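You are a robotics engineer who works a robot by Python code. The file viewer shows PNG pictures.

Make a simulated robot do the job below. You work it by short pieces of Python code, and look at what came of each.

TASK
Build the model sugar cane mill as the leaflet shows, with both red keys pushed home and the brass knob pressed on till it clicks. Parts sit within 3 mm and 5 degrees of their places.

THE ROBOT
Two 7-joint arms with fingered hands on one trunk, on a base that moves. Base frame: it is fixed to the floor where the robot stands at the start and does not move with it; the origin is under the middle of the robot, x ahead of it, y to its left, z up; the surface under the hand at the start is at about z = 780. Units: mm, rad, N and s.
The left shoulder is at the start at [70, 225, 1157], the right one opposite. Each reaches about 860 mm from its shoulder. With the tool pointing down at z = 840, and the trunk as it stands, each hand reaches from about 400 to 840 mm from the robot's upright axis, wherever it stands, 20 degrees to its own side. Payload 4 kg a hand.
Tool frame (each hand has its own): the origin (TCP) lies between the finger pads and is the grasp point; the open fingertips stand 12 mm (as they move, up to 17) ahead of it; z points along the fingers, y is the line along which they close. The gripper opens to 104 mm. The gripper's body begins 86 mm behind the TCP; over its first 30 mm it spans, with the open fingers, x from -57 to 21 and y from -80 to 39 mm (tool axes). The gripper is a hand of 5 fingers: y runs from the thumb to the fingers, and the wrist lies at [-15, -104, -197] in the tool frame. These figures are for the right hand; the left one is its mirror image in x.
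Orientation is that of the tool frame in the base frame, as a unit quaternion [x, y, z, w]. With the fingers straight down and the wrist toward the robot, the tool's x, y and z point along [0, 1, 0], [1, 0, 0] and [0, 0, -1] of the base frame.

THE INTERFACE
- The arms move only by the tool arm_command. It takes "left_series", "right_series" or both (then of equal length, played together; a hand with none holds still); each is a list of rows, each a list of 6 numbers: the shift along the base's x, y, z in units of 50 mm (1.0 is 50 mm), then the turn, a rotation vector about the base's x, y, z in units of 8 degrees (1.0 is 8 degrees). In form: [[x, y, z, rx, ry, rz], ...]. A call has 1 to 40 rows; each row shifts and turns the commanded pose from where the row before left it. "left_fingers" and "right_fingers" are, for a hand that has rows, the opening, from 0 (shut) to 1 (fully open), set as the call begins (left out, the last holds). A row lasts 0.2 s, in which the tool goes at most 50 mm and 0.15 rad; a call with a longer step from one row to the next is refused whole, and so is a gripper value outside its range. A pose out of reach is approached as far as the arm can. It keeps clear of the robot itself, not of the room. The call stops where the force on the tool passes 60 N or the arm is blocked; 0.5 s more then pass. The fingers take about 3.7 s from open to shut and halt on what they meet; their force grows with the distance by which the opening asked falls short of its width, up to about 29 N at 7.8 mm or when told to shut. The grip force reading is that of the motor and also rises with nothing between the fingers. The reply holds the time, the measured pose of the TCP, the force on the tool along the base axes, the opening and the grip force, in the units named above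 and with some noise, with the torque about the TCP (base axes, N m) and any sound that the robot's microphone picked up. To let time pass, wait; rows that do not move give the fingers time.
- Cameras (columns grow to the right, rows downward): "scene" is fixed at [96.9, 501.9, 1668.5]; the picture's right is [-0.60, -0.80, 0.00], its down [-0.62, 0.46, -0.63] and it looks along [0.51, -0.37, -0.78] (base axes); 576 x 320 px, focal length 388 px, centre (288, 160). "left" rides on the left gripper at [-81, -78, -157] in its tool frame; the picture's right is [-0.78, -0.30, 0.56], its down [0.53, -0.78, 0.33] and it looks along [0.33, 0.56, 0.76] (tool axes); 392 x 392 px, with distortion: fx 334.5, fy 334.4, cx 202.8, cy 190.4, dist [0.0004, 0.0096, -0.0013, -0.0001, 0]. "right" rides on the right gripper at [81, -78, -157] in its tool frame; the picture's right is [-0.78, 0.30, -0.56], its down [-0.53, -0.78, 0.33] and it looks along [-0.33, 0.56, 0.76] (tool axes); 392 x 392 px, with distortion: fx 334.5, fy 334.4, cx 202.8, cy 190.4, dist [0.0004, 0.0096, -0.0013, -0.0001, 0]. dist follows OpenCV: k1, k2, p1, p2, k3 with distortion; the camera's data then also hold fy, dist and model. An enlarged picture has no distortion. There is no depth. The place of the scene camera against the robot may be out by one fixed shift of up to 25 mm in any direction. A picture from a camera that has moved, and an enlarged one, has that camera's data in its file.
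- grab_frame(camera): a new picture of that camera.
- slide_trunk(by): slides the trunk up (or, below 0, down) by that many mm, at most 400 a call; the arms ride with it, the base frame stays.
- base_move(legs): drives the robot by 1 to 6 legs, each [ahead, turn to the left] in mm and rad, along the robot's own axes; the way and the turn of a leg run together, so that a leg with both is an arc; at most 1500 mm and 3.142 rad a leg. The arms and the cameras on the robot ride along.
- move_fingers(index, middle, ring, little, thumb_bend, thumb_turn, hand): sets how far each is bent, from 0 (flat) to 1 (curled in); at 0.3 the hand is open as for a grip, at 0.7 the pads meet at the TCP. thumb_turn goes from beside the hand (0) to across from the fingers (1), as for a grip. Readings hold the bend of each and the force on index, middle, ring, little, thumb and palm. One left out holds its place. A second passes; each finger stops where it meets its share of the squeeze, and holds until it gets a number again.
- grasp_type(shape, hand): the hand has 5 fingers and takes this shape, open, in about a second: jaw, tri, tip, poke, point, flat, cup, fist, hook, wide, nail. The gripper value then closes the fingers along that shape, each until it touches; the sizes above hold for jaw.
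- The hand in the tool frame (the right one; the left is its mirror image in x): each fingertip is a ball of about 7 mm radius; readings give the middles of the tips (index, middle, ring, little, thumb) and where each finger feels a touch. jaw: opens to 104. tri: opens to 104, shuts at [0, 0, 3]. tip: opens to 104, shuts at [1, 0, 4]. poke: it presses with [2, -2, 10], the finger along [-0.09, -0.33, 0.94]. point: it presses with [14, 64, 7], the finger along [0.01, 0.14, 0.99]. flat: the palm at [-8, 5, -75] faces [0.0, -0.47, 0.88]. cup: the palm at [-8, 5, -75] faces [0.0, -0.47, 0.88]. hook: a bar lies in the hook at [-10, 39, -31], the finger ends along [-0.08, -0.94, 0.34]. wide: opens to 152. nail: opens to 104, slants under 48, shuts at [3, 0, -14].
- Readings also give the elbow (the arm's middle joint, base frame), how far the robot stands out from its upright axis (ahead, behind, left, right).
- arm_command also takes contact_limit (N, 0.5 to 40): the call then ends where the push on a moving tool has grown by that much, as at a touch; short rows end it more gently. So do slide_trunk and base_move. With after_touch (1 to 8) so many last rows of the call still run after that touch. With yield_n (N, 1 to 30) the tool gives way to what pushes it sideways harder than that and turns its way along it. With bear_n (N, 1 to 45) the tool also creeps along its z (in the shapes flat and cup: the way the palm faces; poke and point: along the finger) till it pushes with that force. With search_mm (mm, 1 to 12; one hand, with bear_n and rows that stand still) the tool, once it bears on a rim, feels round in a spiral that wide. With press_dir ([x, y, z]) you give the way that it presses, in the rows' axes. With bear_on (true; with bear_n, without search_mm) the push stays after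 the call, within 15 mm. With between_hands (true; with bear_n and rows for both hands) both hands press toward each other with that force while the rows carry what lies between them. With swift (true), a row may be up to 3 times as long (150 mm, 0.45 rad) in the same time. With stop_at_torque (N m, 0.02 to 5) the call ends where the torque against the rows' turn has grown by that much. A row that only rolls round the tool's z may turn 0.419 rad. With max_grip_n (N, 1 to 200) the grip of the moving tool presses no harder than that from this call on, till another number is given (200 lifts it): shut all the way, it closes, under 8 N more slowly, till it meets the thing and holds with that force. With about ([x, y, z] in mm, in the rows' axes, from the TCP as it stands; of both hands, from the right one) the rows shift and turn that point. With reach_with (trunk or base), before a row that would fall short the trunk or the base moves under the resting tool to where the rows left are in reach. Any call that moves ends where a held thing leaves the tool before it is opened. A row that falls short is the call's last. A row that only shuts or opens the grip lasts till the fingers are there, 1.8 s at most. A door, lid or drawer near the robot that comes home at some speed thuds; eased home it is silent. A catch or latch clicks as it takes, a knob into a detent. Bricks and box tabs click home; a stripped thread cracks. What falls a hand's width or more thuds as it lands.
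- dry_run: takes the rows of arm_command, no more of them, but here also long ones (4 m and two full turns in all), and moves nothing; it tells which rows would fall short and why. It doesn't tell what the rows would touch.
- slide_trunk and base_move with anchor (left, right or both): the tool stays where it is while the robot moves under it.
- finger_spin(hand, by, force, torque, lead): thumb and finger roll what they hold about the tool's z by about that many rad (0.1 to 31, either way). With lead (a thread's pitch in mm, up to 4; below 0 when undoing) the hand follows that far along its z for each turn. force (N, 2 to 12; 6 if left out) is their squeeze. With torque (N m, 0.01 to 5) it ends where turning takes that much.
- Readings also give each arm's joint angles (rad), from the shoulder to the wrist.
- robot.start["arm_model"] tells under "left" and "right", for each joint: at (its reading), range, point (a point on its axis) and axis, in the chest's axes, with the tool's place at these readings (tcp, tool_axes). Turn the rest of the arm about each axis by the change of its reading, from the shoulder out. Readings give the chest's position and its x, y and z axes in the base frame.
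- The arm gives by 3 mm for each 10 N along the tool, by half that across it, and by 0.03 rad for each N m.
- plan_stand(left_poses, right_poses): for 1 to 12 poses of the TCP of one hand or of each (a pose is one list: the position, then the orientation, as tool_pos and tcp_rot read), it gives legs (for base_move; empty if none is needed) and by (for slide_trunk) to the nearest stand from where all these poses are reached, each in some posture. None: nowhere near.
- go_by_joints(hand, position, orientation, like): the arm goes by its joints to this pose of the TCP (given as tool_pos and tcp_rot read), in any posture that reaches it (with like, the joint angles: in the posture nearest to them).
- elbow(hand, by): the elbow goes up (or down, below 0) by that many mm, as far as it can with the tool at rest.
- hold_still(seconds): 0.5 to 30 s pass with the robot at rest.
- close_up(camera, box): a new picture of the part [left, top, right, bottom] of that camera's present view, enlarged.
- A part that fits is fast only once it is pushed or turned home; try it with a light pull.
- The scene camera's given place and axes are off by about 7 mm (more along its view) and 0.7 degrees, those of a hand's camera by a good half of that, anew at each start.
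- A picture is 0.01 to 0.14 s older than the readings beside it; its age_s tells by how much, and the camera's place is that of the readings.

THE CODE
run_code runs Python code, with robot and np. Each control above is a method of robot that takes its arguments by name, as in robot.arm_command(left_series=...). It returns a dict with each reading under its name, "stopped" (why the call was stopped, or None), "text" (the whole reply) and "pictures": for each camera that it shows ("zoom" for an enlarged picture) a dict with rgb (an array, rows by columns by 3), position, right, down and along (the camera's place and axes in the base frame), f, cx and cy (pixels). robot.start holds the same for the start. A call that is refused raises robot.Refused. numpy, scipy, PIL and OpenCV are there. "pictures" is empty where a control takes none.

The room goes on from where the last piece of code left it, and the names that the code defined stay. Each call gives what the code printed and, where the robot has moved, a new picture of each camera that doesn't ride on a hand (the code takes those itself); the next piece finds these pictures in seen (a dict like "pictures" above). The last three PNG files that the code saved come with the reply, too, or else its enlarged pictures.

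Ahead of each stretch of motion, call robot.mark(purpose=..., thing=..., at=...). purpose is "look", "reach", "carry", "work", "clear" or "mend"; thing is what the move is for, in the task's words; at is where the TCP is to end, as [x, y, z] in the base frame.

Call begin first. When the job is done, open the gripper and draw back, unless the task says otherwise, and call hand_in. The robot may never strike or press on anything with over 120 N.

Request:
begin()

```text
The code runs in /workdir/runs/start0.
clock: 0.0
left_tool_pos: [427.3, 271.5, 1021.1]
left_tcp_rot: [0.706, 0.708, 0.0, 0.0]
left_contact_force: [0.3, -0.8, 0.4]
left_torque: [-0.01, 0.02, 0.04]
left_grip_width: 103.4
left_grasp_force: 0.0
left_shape: jaw
left_bend: [0.3, 0.3, 0.3, 0.3, 0.3, 0.97]
left_finger forces: [0.0, 0.1, 0.1, 0.0, 0.0, 0.0]
left_fingertips: [[-6.1, 58.5, 3.1], [10.8, 59.0, 4.6], [27.9, 60.5, -0.1], [42.9, 57.1, -19.3], [0.3, -58.4, 2.2]]
left_joint angles: [0.634, 0.834, -0.14, 2.409, 0.939, -2.005, 0.744]
left_elbow: [218.4, 465.1, 988.6]
right_tool_pos: [591.0, -172.6, 1088.5]
right_tcp_rot: [0.707, 0.707, 0.0, 0.001]
right_contact_force: [-0.1, -0.2, -0.2]
right_torque: [-0.01, 0.03, -0.01]
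right_grip_width: 103.6
right_grasp_force: 0.2
right_shape: jaw
right_bend: [0.3, 0.3, 0.3, 0.3, 0.3, 0.97]
right_finger forces: [0.0, 0.0, 0.0, 0.1, 0.0, 0.0]
right_fingertips: [[6.0, 58.3, 3.0], [-10.8, 59.4, 3.8], [-28.3, 59.2, 0.3], [-43.4, 57.3, -18.2], [0.0, -58.5, 1.3]]
right_joint angles: [1.148, 0.377, -0.492, 1.766, 0.6, -2.009, 0.588]
right_elbow: [359.0, -338.3, 1043.8]
trunk travel left (down, up): [-652.0, 288.0]
robot x, y, heading: [-1.0, -0.6, -0.001]
stands out: [667.0, 270.0, 548.0, 412.0]
chest position: [-1.1, -0.5, 1156.7]
chest axes: [[1.0, 0.0, -0.0002], [0.0, 1.0, -0.0001], [0.0002, 0.0001, 1.0]]
at 0 s; pictures: scene
```

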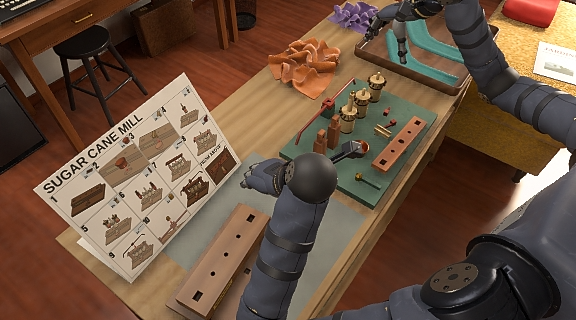

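```python
from PIL import Image
import json
print(robot.start.keys())
def save(p,name,scale=1):
    im=Image.fromarray(np.asarray(p['rgb']).astype(np.uint8))
    if scale!=1: im=im.resize((int(im.width*scale),int(im.height*scale)),Image.LANCZOS)
    im.save(name)
r=robot.close_up(camera='scene',box=[30,65,250,290])
print(r['text']); p=r['pictures']['zoom']; print({k:(v if k!='rgb' else v.shape) for k,v in p.items()})
save(p,'a.png')
r=robot.close_up(camera='scene',box=[275,60,445,215]); save(r['pictures']['zoom'],'b.png')
r=robot.close_up(camera='scene',box=[150,185,310,320]); save(r['pictures']['zoom'],'c.png')
print(robot.start['arm_model'])
```

```text
dict_keys(['stopped', 'text', 'clock', 'left_tool_pos', 'left_tcp_rot', 'left_contact_force', 'left_torque', 'left_grip_width', 'left_grasp_force', 'left_shape', 'left_bend', 'left_finger forces', 'left_fingertips', 'left_joint angles', 'left_elbow', 'right_tool_pos', 'right_tcp_rot', 'right_contact_force', 'right_torque', 'right_grip_width', 'right_grasp_force', 'right_shape', 'right_bend', 'right_finger forces', 'right_fingertips', 'right_joint angles', 'right_elbow', 'trunk travel left (down, up)', 'robot x, y, heading', 'stands out', 'chest position', 'chest axes', 'pictures', 'arm_model'])
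1.42 times; it has an f, cx and cy of its own
{'position': array([  96.9,  501.9, 1668.5]), 'right': array([-0.5954, -0.8035,  0.    ]), 'down': array([-0.6244,  0.4627, -0.6294]), 'along': array([ 0.5057, -0.3747, -0.7771]), 'f': 551.4, 'cx': 409.6, 'cy': 135.1, 'age_s': 0.028, 'rgb': (320, 576, 3)}
{'left': {'at': [0.63268, 0.83497, -0.14032, 2.40873, 0.93934, -2.00503, 0.74316], 'range': [[-1.15192, 2.96706], [-0.40143, 2.56563], [-2.56563, 2.56563], [0.03491, 2.51327], [-2.86234, 2.86234], [-2.00713, 2.00713], [-3.00197, 3.00197]], 'point': [[69.8, 154.9, 0.1], [69.8, 224.9, 0.1], [109.1, 298.3, -53.5], [218.0, 467.7, -168.4], [263.9, 415.3, -95.0], [322.9, 285.9, 60.6], [356.0, 285.9, 16.7]], 'axis': [[0.0, -1.0, -0.0001], [0.8063, 0.0, 0.5915], [-0.397, -0.7414, 0.5411], [0.3214, -0.6645, -0.6746], [-0.2801, 0.6138, -0.7381], [-0.5403, -0.7363, -0.4073], [-0.602, 0.0, 0.7985]], 'slides': [False, False, False, False, False, False, False], 'tcp': [427.4, 270.9, -136.6], 'tool_axes': [[0.0001, 1.0, 0.0], [1.0, -0.0001, 0.0002], [0.0002, 0.0, -1.0]]}, 'right': {'at': [1.14825, 0.37647, -0.49218, 1.76575, 0.60057, -2.00975, 0.58818], 'range': [[-1.15192, 2.96706], [-0.40143, 2.56563], [-2.56563, 2.56563], [0.03491, 2.51327], [-2.86234, 2.86234], [-2.00713, 2.00713], [-3.00197, 3.00197]], 'point': [[69.8, -155.1, 0.1], [69.8, -225.1, 0.1], [153.8, -261.5, -37.7], [360.1, -337.6, -111.1], [413.0, -293.3, -37.1], [485.9, -187.4, 130.0], [519.0, -187.4, 86.0]], 'axis': [[0.0, -1.0, -0.0001], [-0.41, 0.0001, -0.9121], [0.8482, -0.3676, -0.3813], [-0.1019, -0.8196, 0.5637], [0.3457, 0.5022, 0.7927], [0.4431, -0.832, 0.3339], [0.6019, 0.0, -0.7986]], 'slides': [False, False, False, False, False, False, False], 'tcp': [590.4, -172.4, -67.3], 'tool_axes': [[0.0, 1.0, 0.0], [1.0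, 0.0, 0.0001], [0.0001, 0.0, -1.0]]}}
at 0 s; pictures: a.png, b.png, c.png
```

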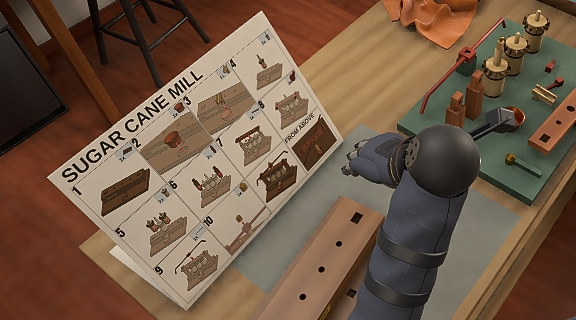

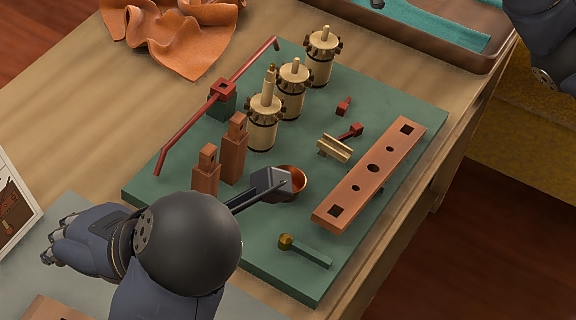

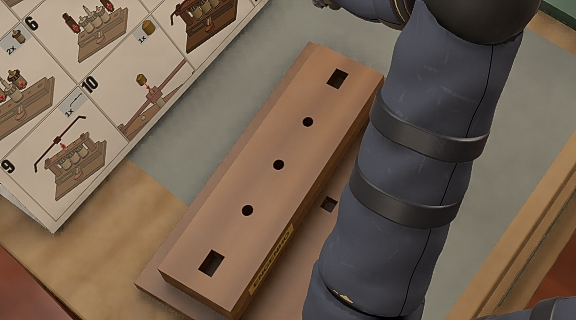

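```python
import cv2
def mosaic(cam,box,S=6):
    # tiles at S times
    if cam=='scene': W,H=576,320
    else: W,H=392,392
    base=robot.grab_frame(camera=cam)['pictures'][cam]
    l,t,r_,b=box
    out=np.zeros((int((b-t)*S),int((r_-l)*S),3),np.uint8)
    tw,th=W/S,H/S
    ys=np.arange(t,b,th*0.9); xs=np.arange(l,r_,tw*0.9)
    for y in ys:
        for x in xs:
            x0=min(x,W-tw); y0=min(y,H-th)
            p=robot.close_up(camera=cam,box=[float(x0),float(y0),float(x0+tw),float(y0+th)])['pictures']['zoom']
            k=base['f']*S/p['f']
            M=np.array([[k,0,(base['cx']-l)*S-k*p['cx']],[0,k,(base['cy']-t)*S-k*p['cy']]])
            w=cv2.warpAffine(np.asarray(p['rgb']).astype(np.uint8),M,(out.shape[1],out.shape[0]),flags=cv2.INTER_CUBIC)
            m=cv2.warpAffine(np.ones(p['rgb'].shape[:2],np.uint8)*255,M,(out.shape[1],out.shape[0]))
            m=cv2.erode(m,np.ones((3,3),np.uint8))
            out[m==255]=w[m==255]
    d=dict(rgb=out,position=p['position'],right=p['right'],down=p['down'],along=p['along'],f=base['f']*S,cx=(base['cx']-l)*S,cy=(base['cy']-t)*S)
    return d
L=mosaic('scene',[25,65,250,290])
save(L,'a.png')
```

```text
at 0 s; pictures: a.png
```

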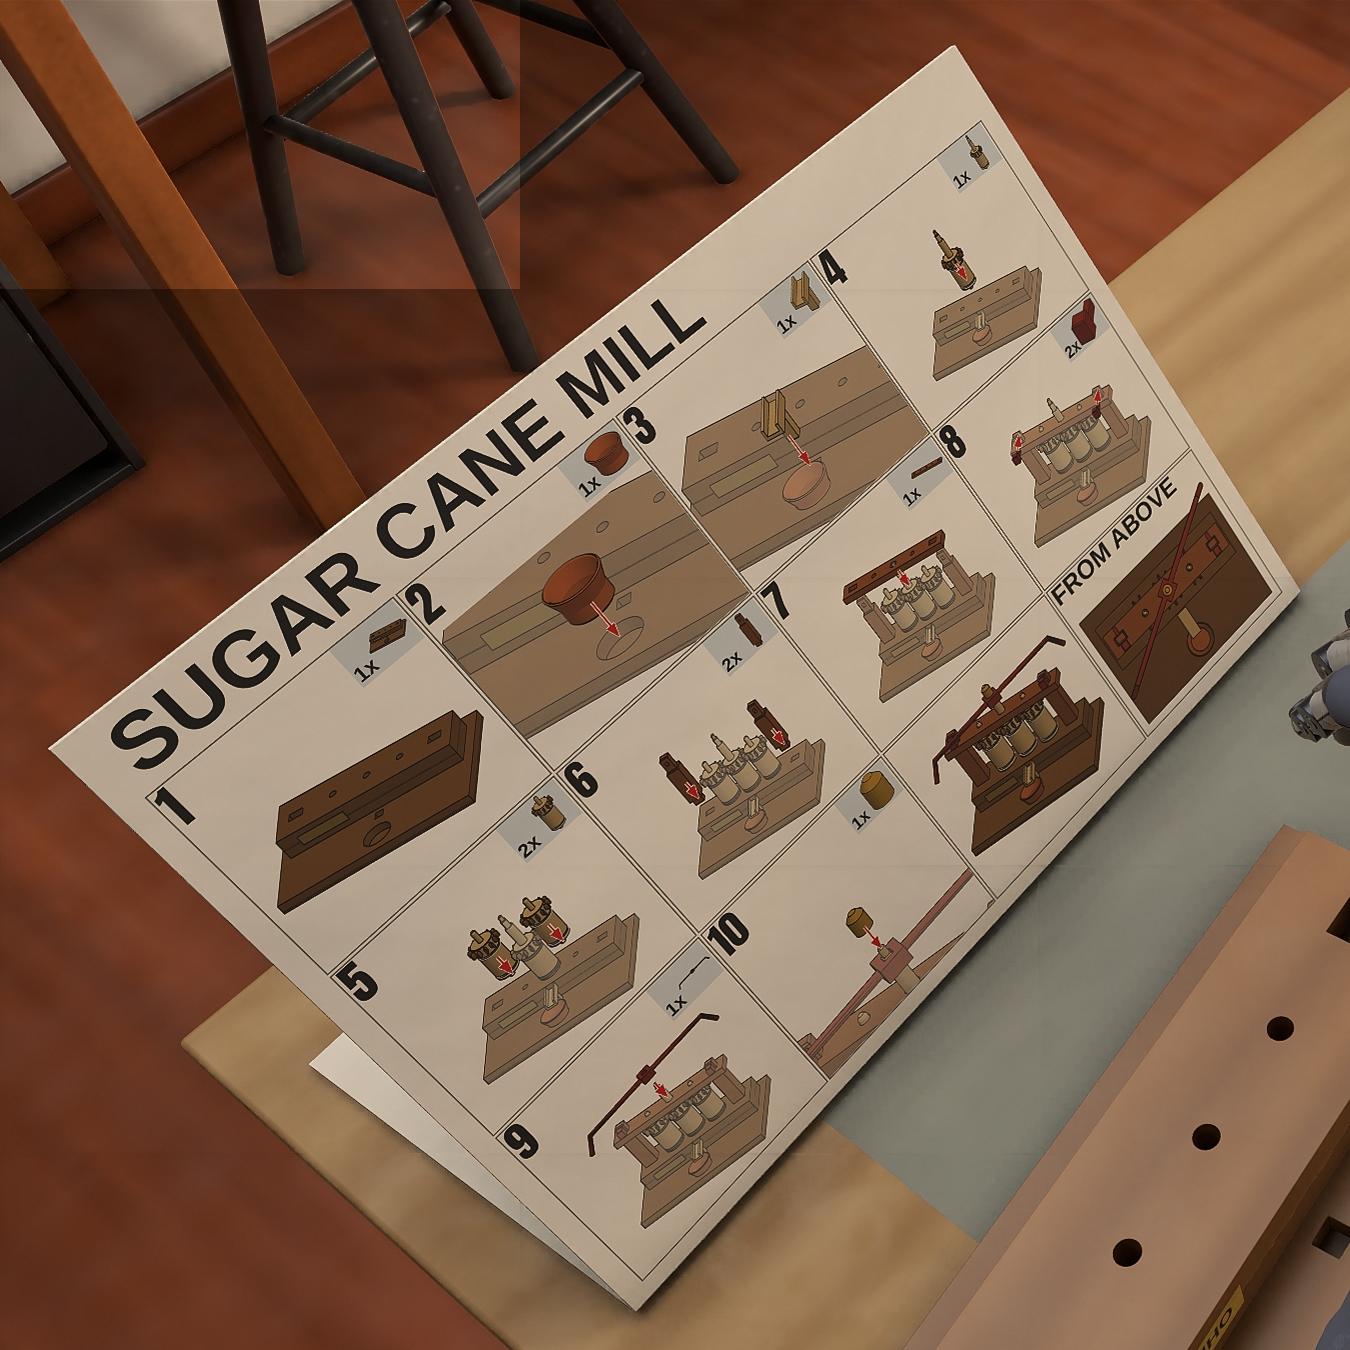

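```python
src=np.float32([[49,748],[953,45],[1299,594],[637,1311]])
Wd,Hd=2400,1900
Hm=cv2.getPerspectiveTransform(src,np.float32([[0,0],[Wd,0],[Wd,Hd],[0,Hd]]))
R_=cv2.warpPerspective(L['rgb'],Hm,(Wd,Hd),flags=cv2.INTER_CUBIC)
Image.fromarray(R_[230:,:1220]).save('a.png');Image.fromarray(R_[230:,1180:]).save('b.png')
pl=robot.grab_frame(camera='left')['pictures']['left']; pr=robot.grab_frame(camera='right')['pictures']['right']
Image.fromarray(np.hstack([pl['rgb'],pr['rgb']]).astype(np.uint8)).resize((1568,784),Image.LANCZOS).save('c.png')
print({k:(v if k!='rgb' else v.shape) for k,v in pl.items()})
print({k:(v if k!='rgb' else v.shape) for k,v in pr.items()})
```

```text
{'position': array([ 348.5,  190.3, 1176.1]), 'right': array([-0.2966, -0.7772, -0.5549]), 'down': array([-0.7766,  0.5344, -0.3334]), 'along': array([ 0.5557,  0.3321, -0.7622]), 'f': 334.5, 'cx': 202.8, 'cy': 190.4, 'fy': 334.4, 'dist': array([ 0.0004,  0.0096, -0.0013, -0.0001,  0.    ]), 'model': 'radial', 'age_s': 0.038, 'rgb': (392, 392, 3)}
{'position': array([ 513.9,  -89.8, 1245.5]), 'right': array([ 0.2964, -0.775 ,  0.558 ]), 'down': array([-0.7764, -0.5359, -0.3318]), 'along': array([ 0.5562, -0.3349, -0.7605]), 'f': 334.5, 'cx': 202.8, 'cy': 190.4, 'fy': 334.4, 'dist': array([ 0.0004,  0.0096, -0.0013, -0.0001,  0.    ]), 'model': 'radial', 'age_s': 0.023, 'rgb': (392, 392, 3)}
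at 0 s; pictures: a.png, b.png, c.png
```

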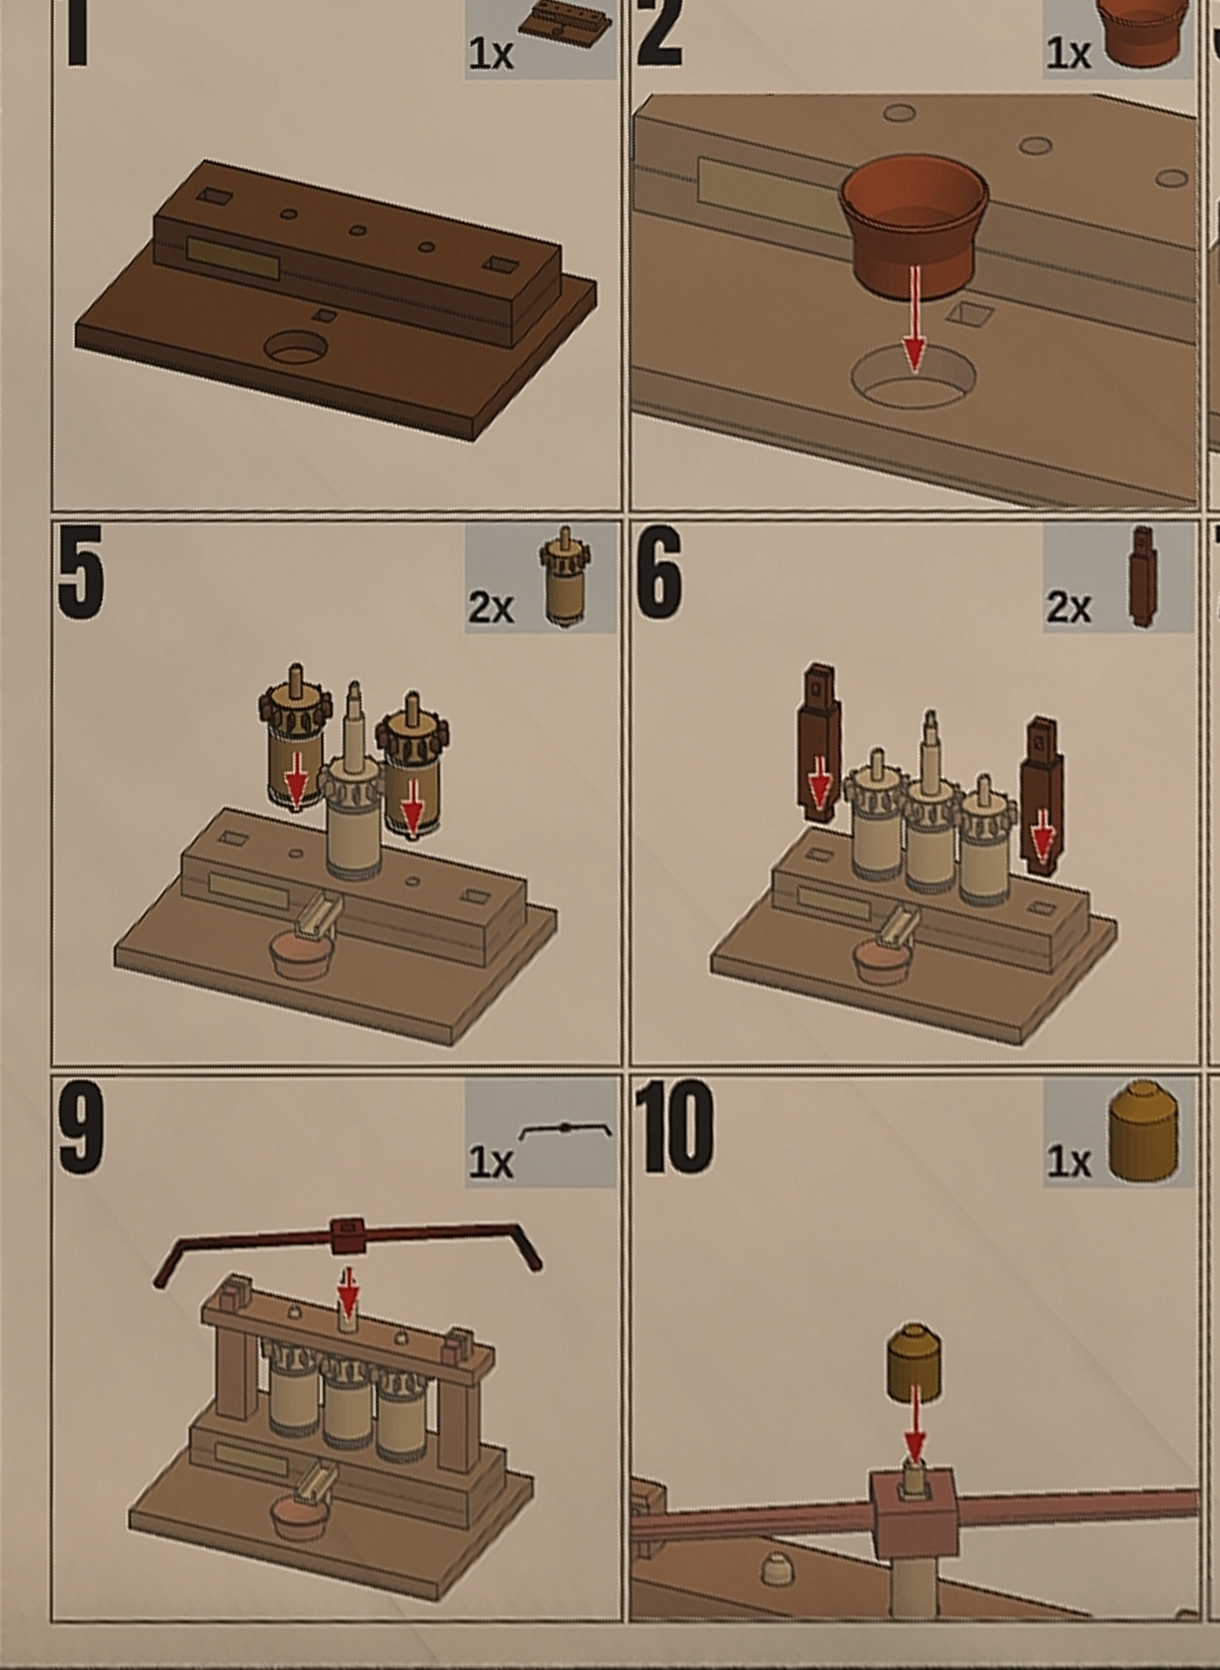

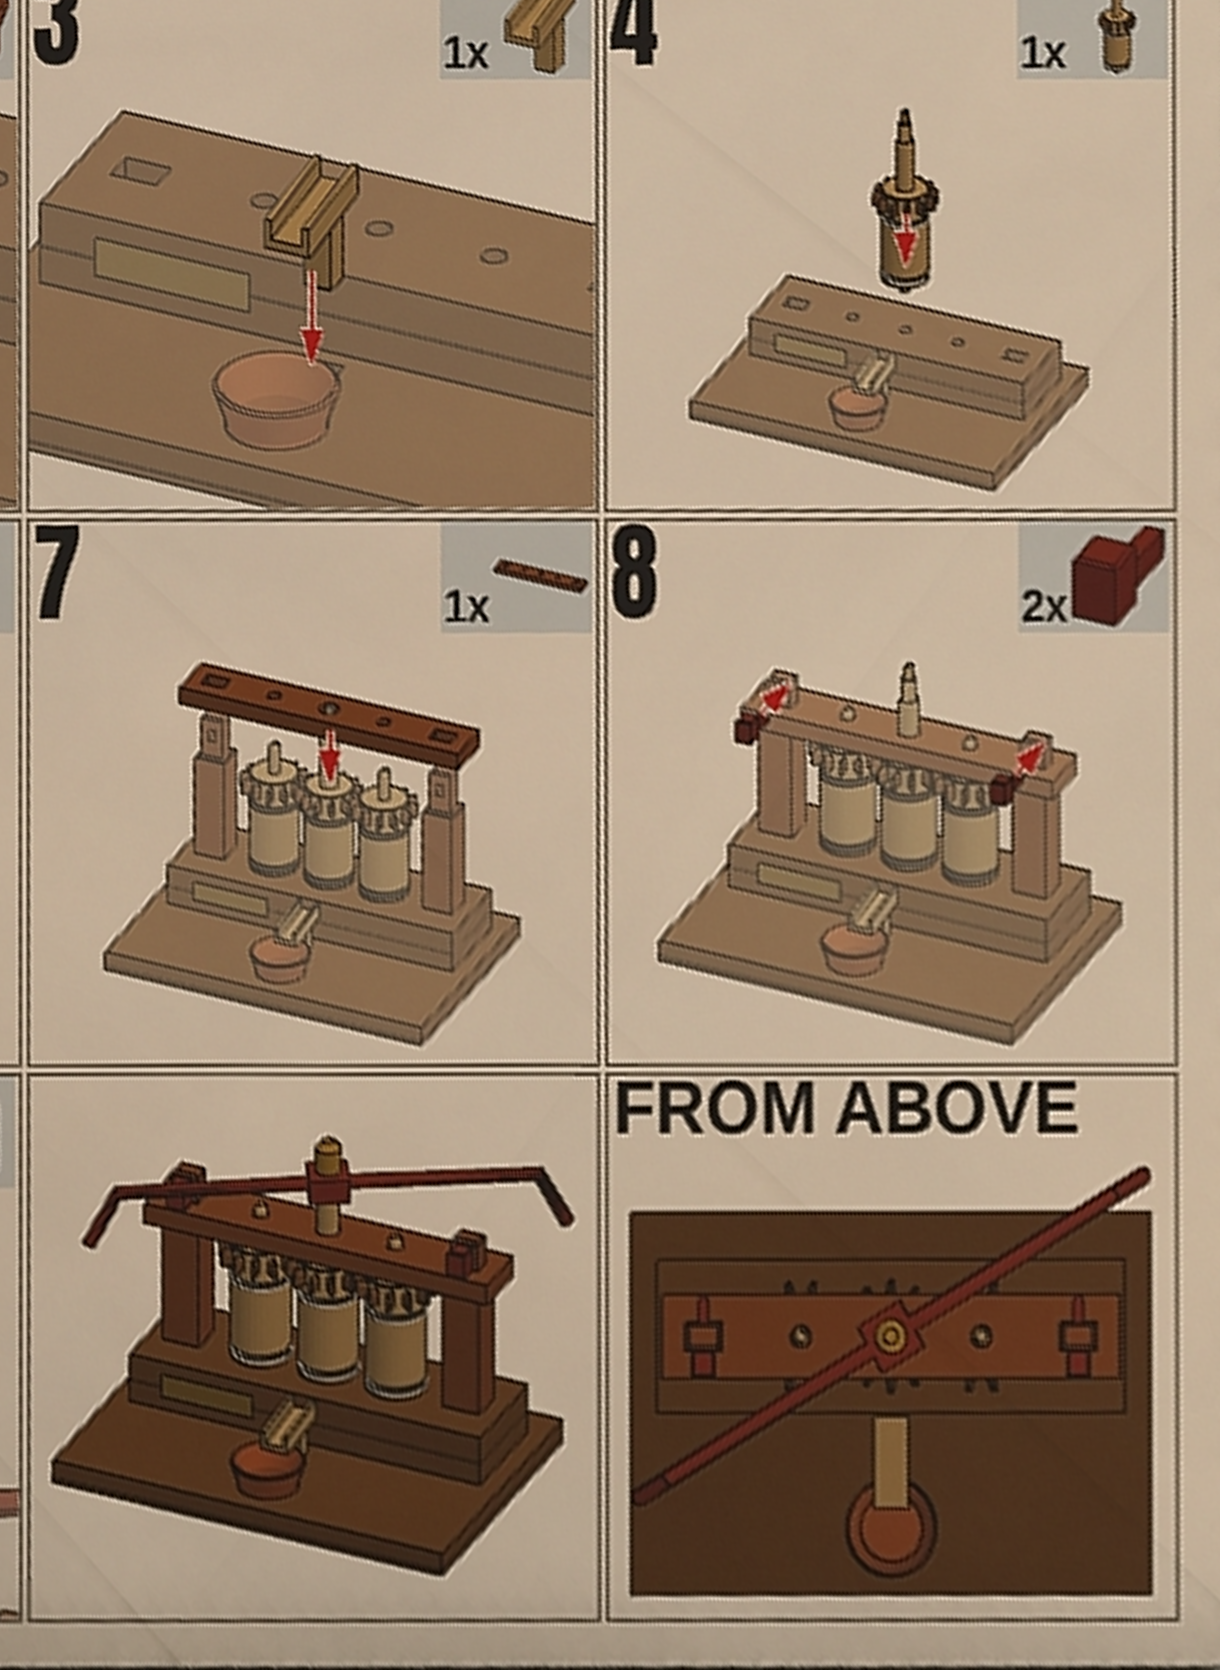

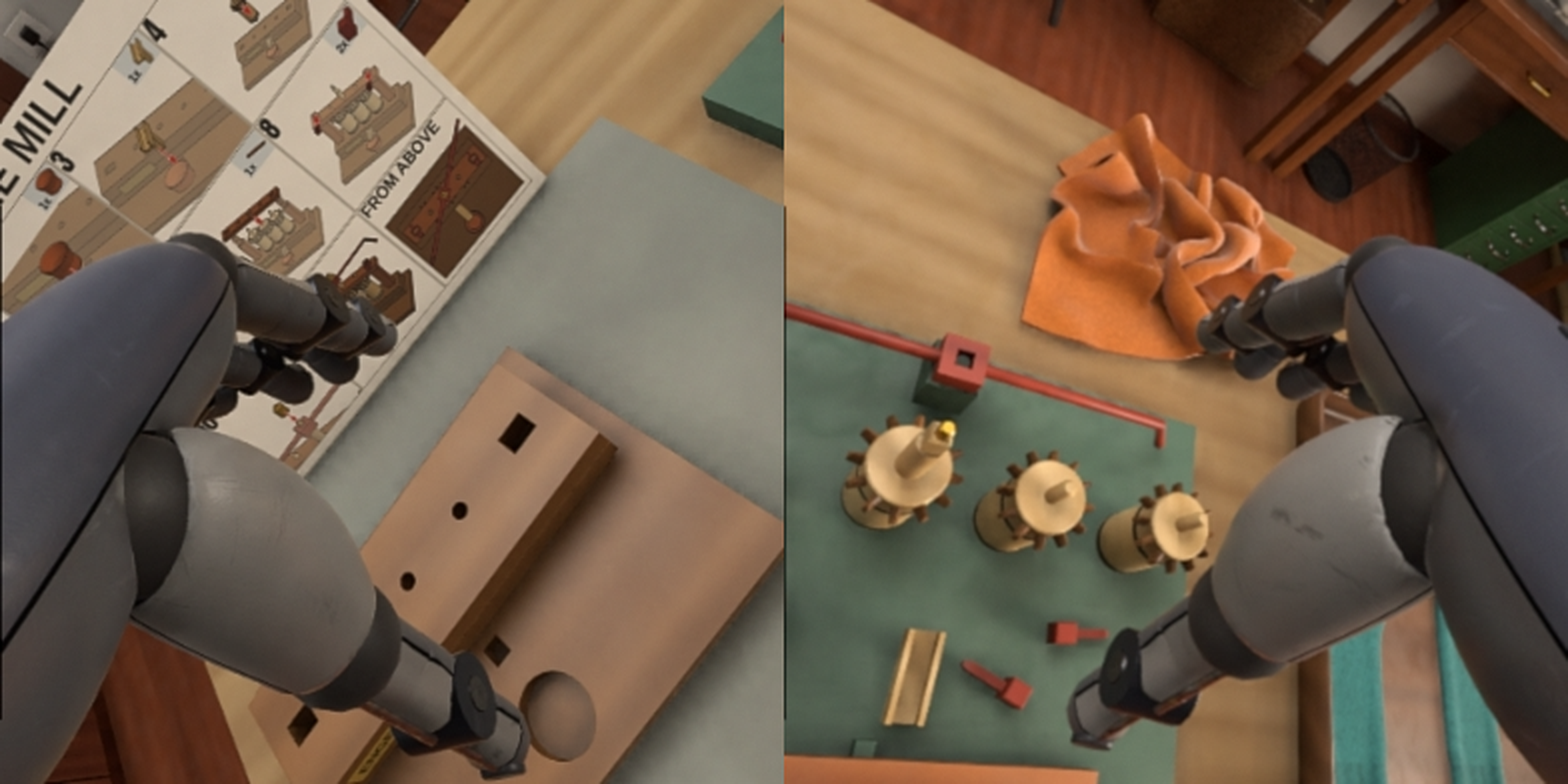

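```python
S0=mosaic('scene',[270,60,445,215]); save(S0,'a.png')
R0=mosaic('right',[0,130,260,392]); save(R0,'b.png')
L0=mosaic('left',[110,150,392,392],5); save(L0,'c.png')
SB0=mosaic('scene',[150,180,310,320])
```

```text
at 0 s; pictures: a.png, b.png, c.png
```

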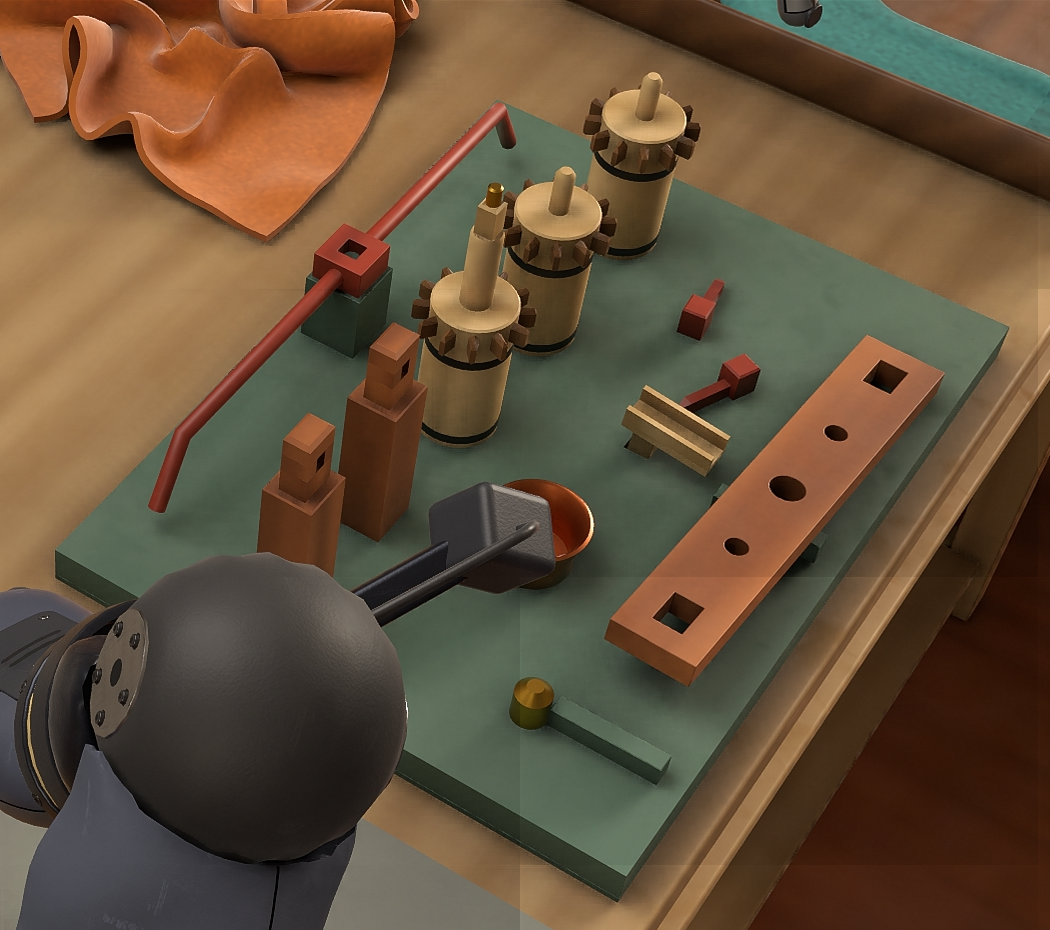

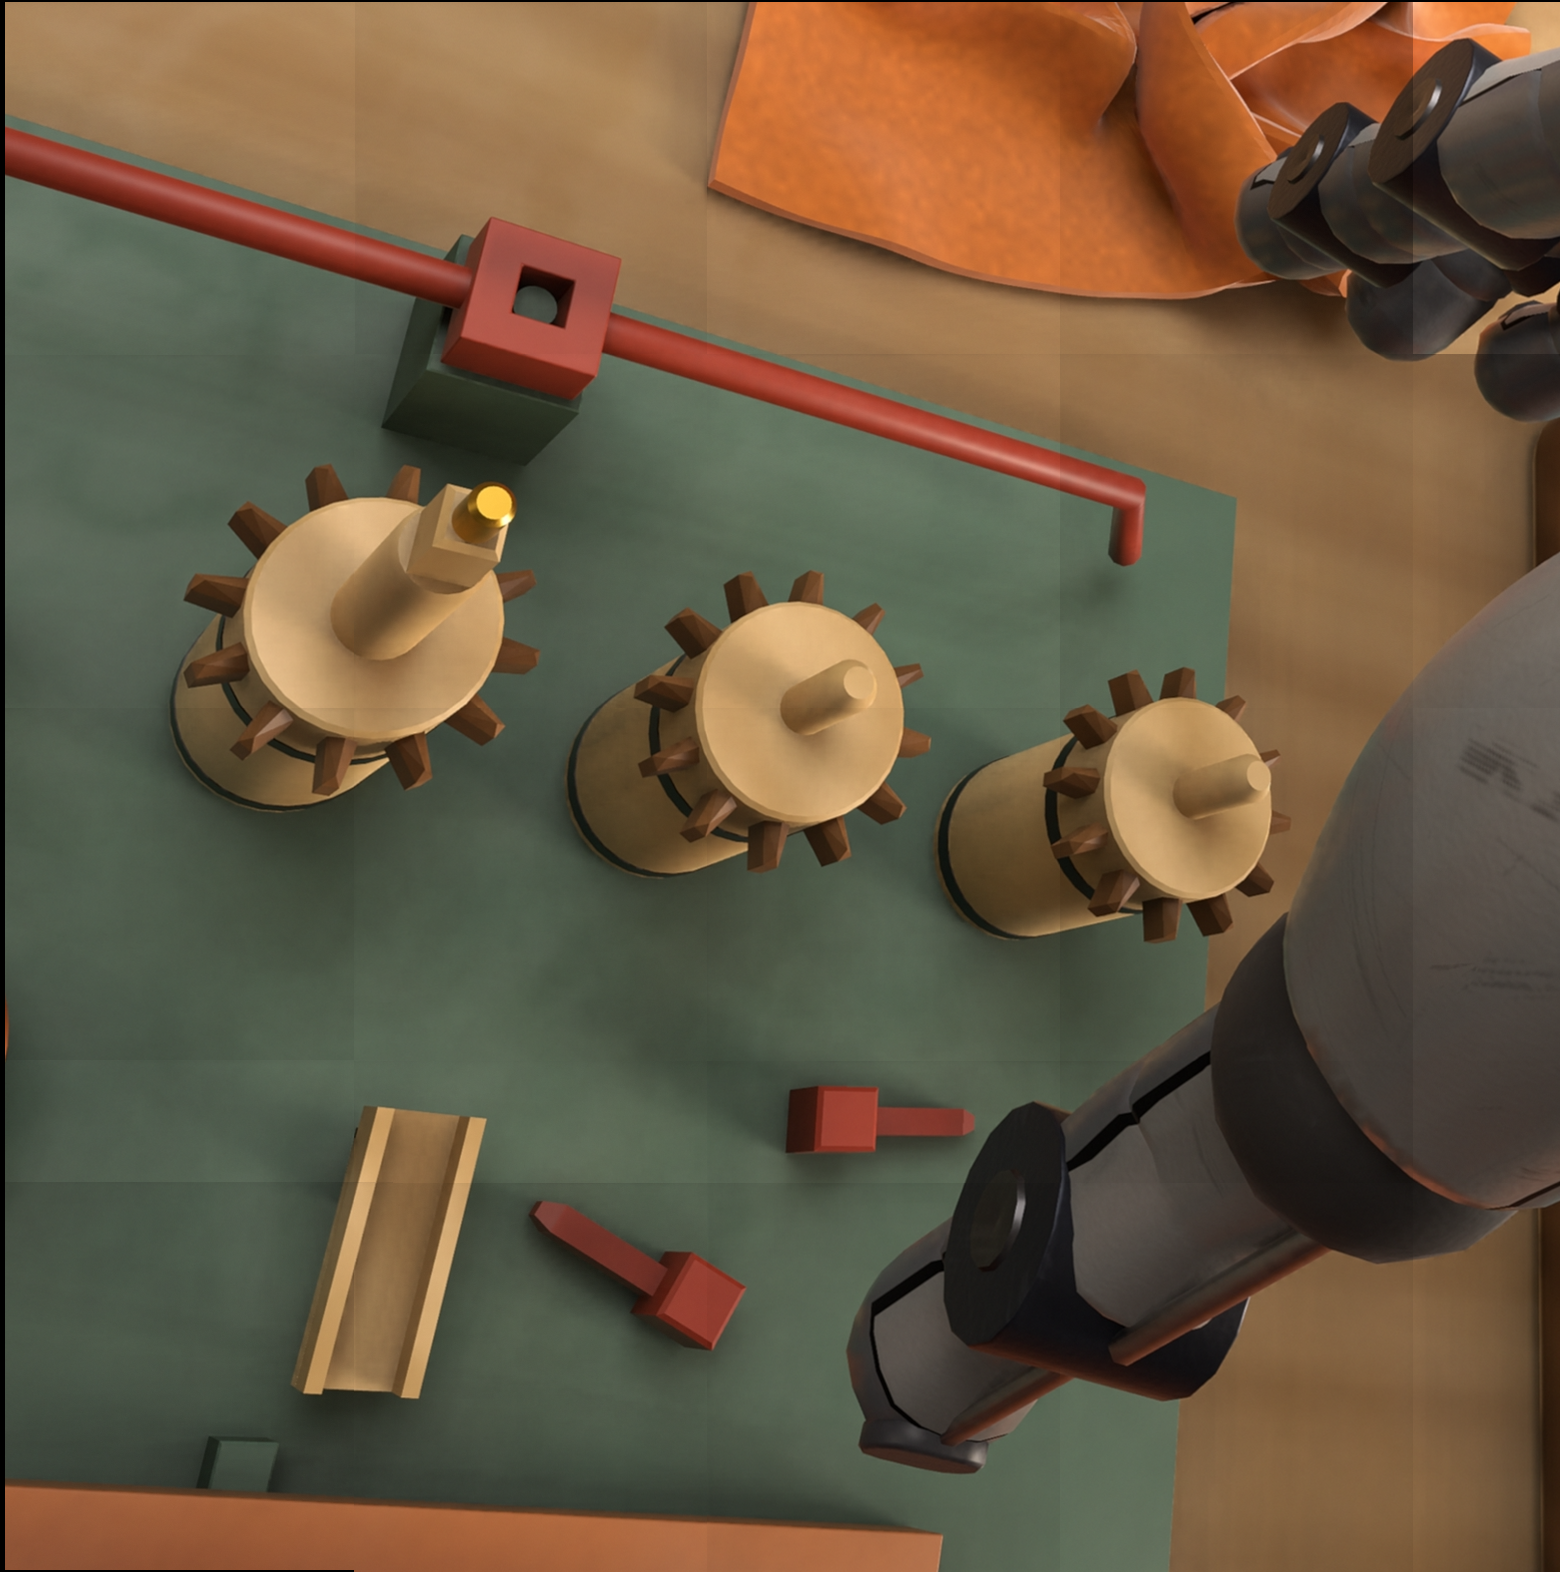

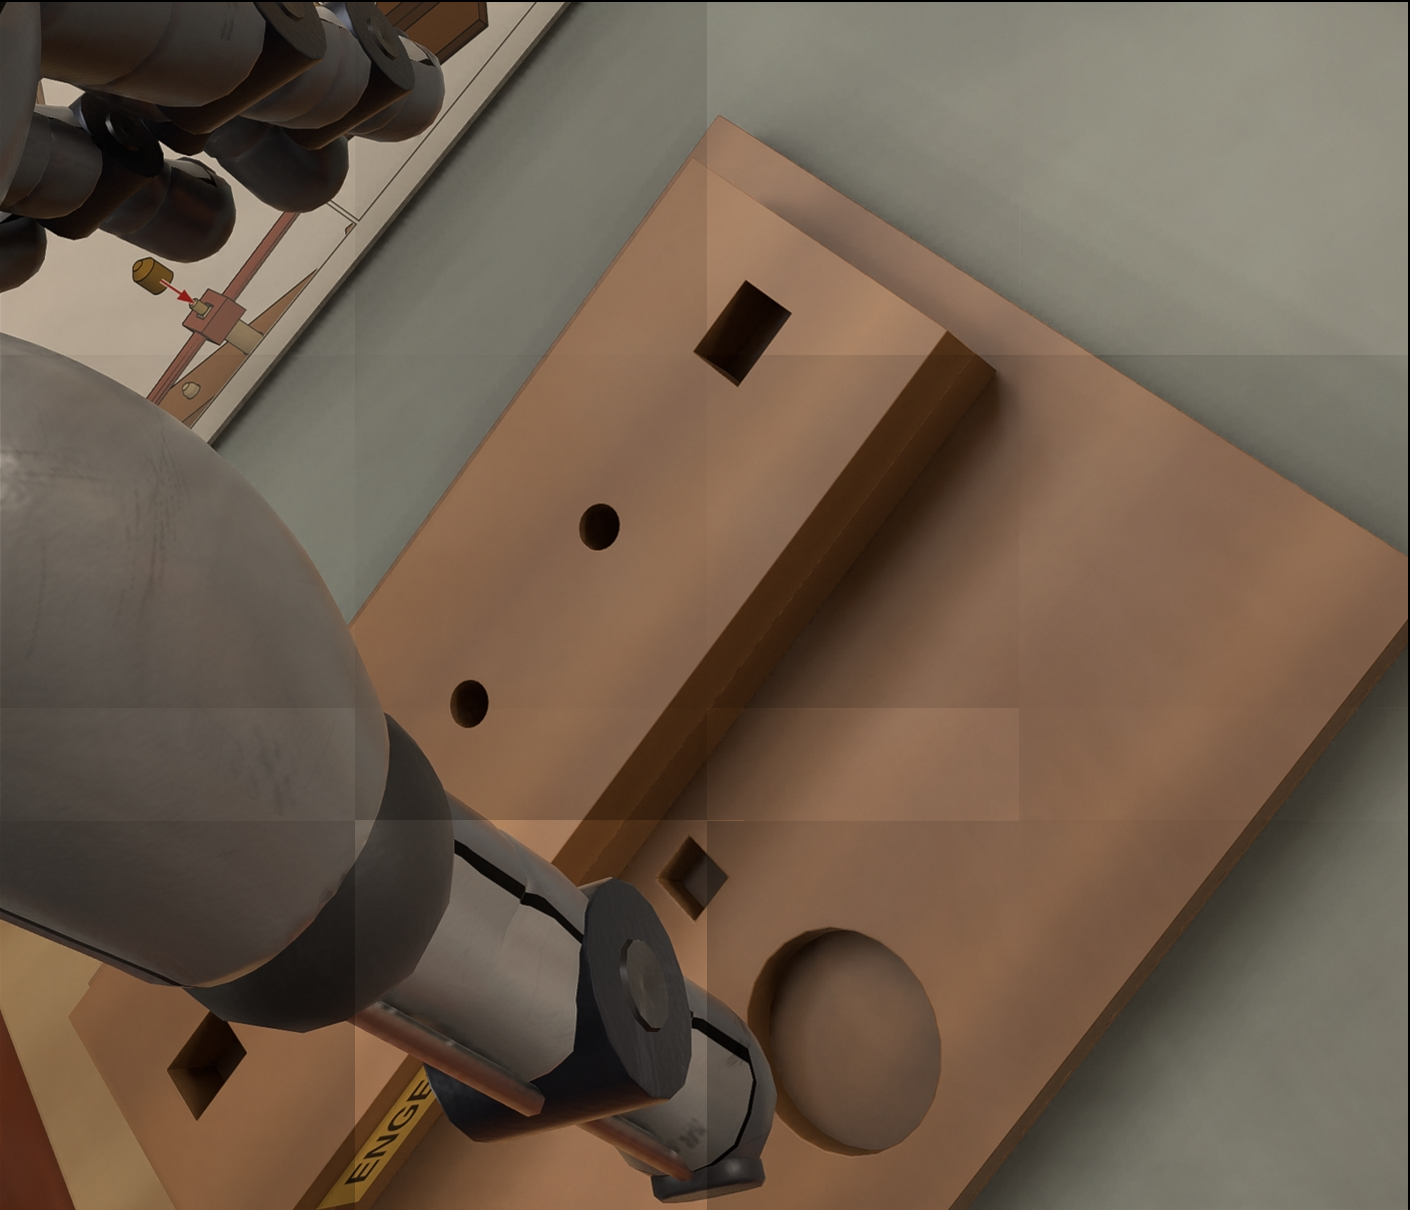

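```python
save(SB0,'a.png')
L1=mosaic('left',[40,0,280,170],6); save(L1,'b.png')
```

```text
at 0 s; pictures: a.png, b.png
```

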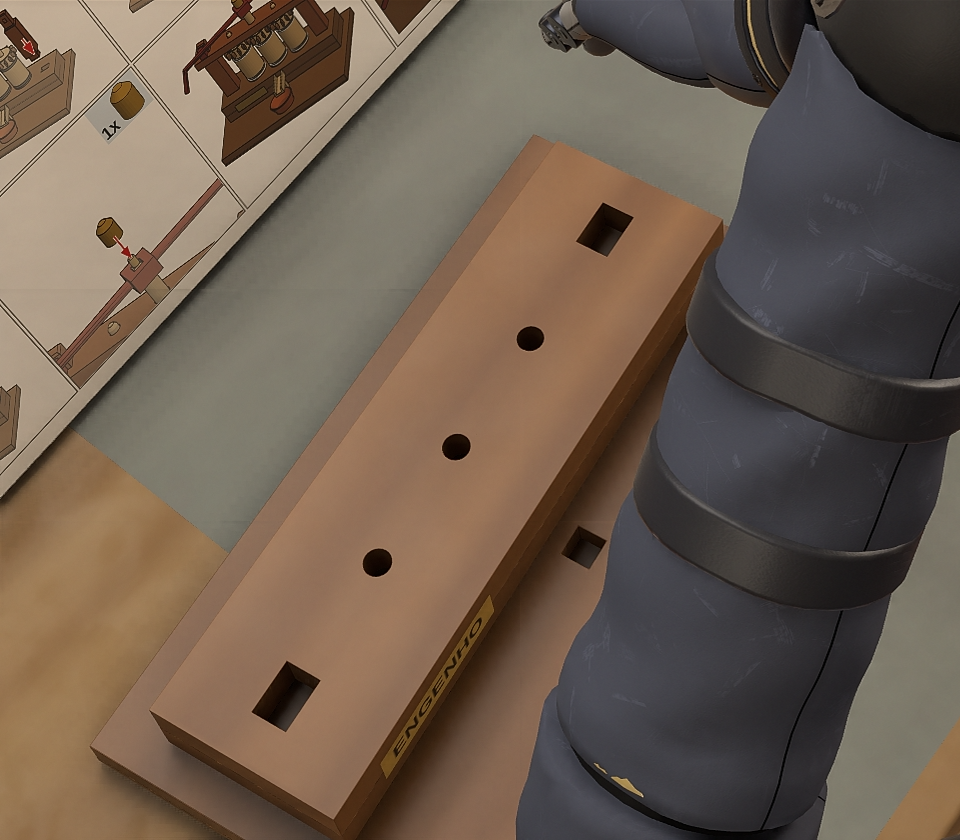

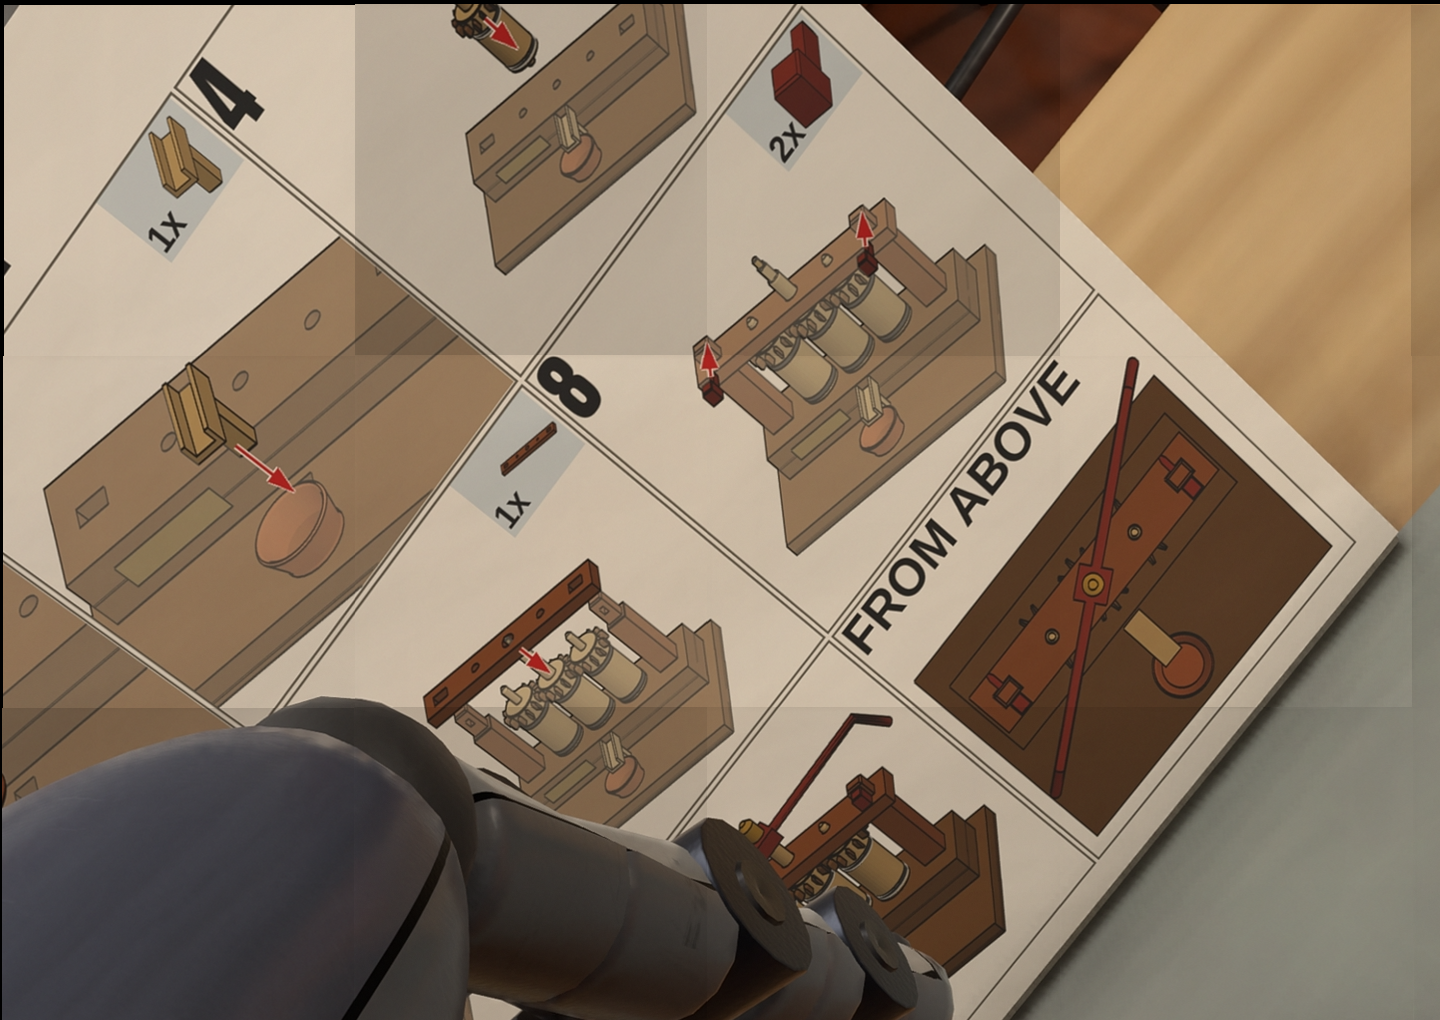

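```python
from scipy.spatial.transform import Rotation as Rot
np.set_printoptions(precision=2,suppress=True,linewidth=160)
def camR(p):
    M=np.array([p['right'],p['down'],p['along']],float).T
    u,s,vt=np.linalg.svd(M); return u@vt
def ray(p,u,v):
    d=camR(p)@np.array([(u-p['cx'])/p['f'],(v-p['cy'])/p['f'],1.0]); return np.array(p['position'],float),d/np.linalg.norm(d)
def proj(p,X):
    X=np.atleast_2d(np.array(X,float)); c=(X-np.array(p['position']))@camR(p)
    return np.squeeze(np.stack([p['cx']+p['f']*c[:,0]/c[:,2],p['cy']+p['f']*c[:,1]/c[:,2]],1))
def onz(p,u,v,z):
    o,d=ray(p,u,v); return o+d*(z-o[2])/d[2]
def tri(*obs):
    A=np.zeros((3,3));b=np.zeros(3);rs=[]
    for p,u,v in obs:
        o,d=ray(p,u,v);M=np.eye(3)-np.outer(d,d);A+=M;b+=M@o;rs.append((o,M))
    X=np.linalg.solve(A,b); return X,[round(float(np.linalg.norm(M@(X-o))),1) for o,M in rs]
pts={
'hubA':[(S0,346,224),(R0,621,259)],
'hubB':[(S0,390,245),(R0,595,376)],
'hubC':[(S0,359,275),(R0,461,338)],
'hubD':[(S0,314,254),(R0,492,217)],
'pinM':[(S0,496,187),(R0,493,503)],
'pin1':[(S0,566,170),(R0,858,684)],
'pin2':[(S0,654,75),(R0,1258,777)],
'cloth':[(S0,266,237),(R0,710,181)],
'chA':[(S0,626,407),(R0,364,1106)],
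'chB':[(S0,646,385),(R0,486,1118)],
'chC':[(S0,731,437),(R0,418,1398)],
'beamA':[(S0,867,335),(R0,942,1535)],
'h1':[(SB0,530,338.5),(L0,599.5,526.5)],
'h0':[(SB0,456,447),(L0,469,703.5)],
'sqRa':[(SB0,604,202),(L0,746,280)],
'sqRb':[(SB0,634,217),(L0,792,313)],
'sqRc':[(SB0,607,256),(L0,739,387)],
'sqRd':[(SB0,576,240),(L0,693,351)],
'sqLb':[(SB0,321,680),(L0,247,1052)],
'sqLc':[(SB0,286,732),(L0,198,1120)],
'sqLd':[(SB0,252,712),(L0,166,1070)],
'cha':[(SB0,580,526),(L0,690,836)],
'chb':[(SB0,606,540),(L0,729,876)],
'chc':[(SB0,588,570),(L0,696,921)],
'chd':[(SB0,562,554),(L0,658,879)],
'plateA':[(SB0,534,134),(L0,720,115)],
'blockA':[(SB0,555,142),(L0,696,158)],
'blockB':[(SB0,724,221),(L0,947,330)],
}
for k,o in pts.items(): print(k,*tri(*o))
```

```text
hubA [ 726.25 -119.1   879.22] [7.0, 7.0]
hubB [ 700.1  -125.91  881.08] [7.1, 7.1]
hubC [ 693.85 -101.12  879.  ] [7.6, 7.6]
hubD [720.51 -94.06 876.66] [7.3, 7.3]
pinM [ 627.49 -112.78  977.25] [6.2, 6.2]
pin1 [ 646.36 -181.73  939.88] [6.1, 6.1]
pin2 [ 662.33 -252.    953.6 ] [5.5, 5.5]
cloth [ 801.06 -133.84  806.6 ] [8.2, 8.2]
chA [ 565.39 -157.1   864.21] [3.7, 3.7]
chB [ 571.77 -177.33  861.7 ] [3.6, 3.6]
chC [ 528.38 -190.87  854.57] [2.3, 2.3]
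beamA [ 537.94 -294.61  854.53] [0.8, 0.8]
h1 [505.89 336.15 842.18] [10.6, 10.6]
h0 [483.32 382.78 843.6 ] [10.3, 10.3]
sqRa [542.07 279.2  839.25] [10.6, 10.6]
sqRb [528.17 273.04 840.28] [10.7, 10.7]
sqRc [518.9  291.75 841.2 ] [10.9, 10.9]
sqRd [533.1  298.07 840.37] [10.8, 10.8]
sqLb [435.06 466.53 845.18] [9.8, 9.8]
sqLc [426.4  485.16 844.74] [9.8, 9.8]
sqLd [439.65 491.7  844.85] [9.8, 9.8]
cha [441.36 355.69 814.73] [10.1, 10.1]
chb [430.28 350.41 815.22] [10.4, 10.4]
chc [424.93 362.22 814.1 ] [10.3, 10.3]
chd [436.21 367.15 814.24] [10.1, 10.1]
plateA [612.66 275.13 797.25] [10.7, 10.7]
blockA [584.12 278.5  829.99] [10.7, 10.7]
blockB [503.8  244.58 843.33] [10.3, 10.3]
at 0 s; pictures: none, as the robot has not moved
```

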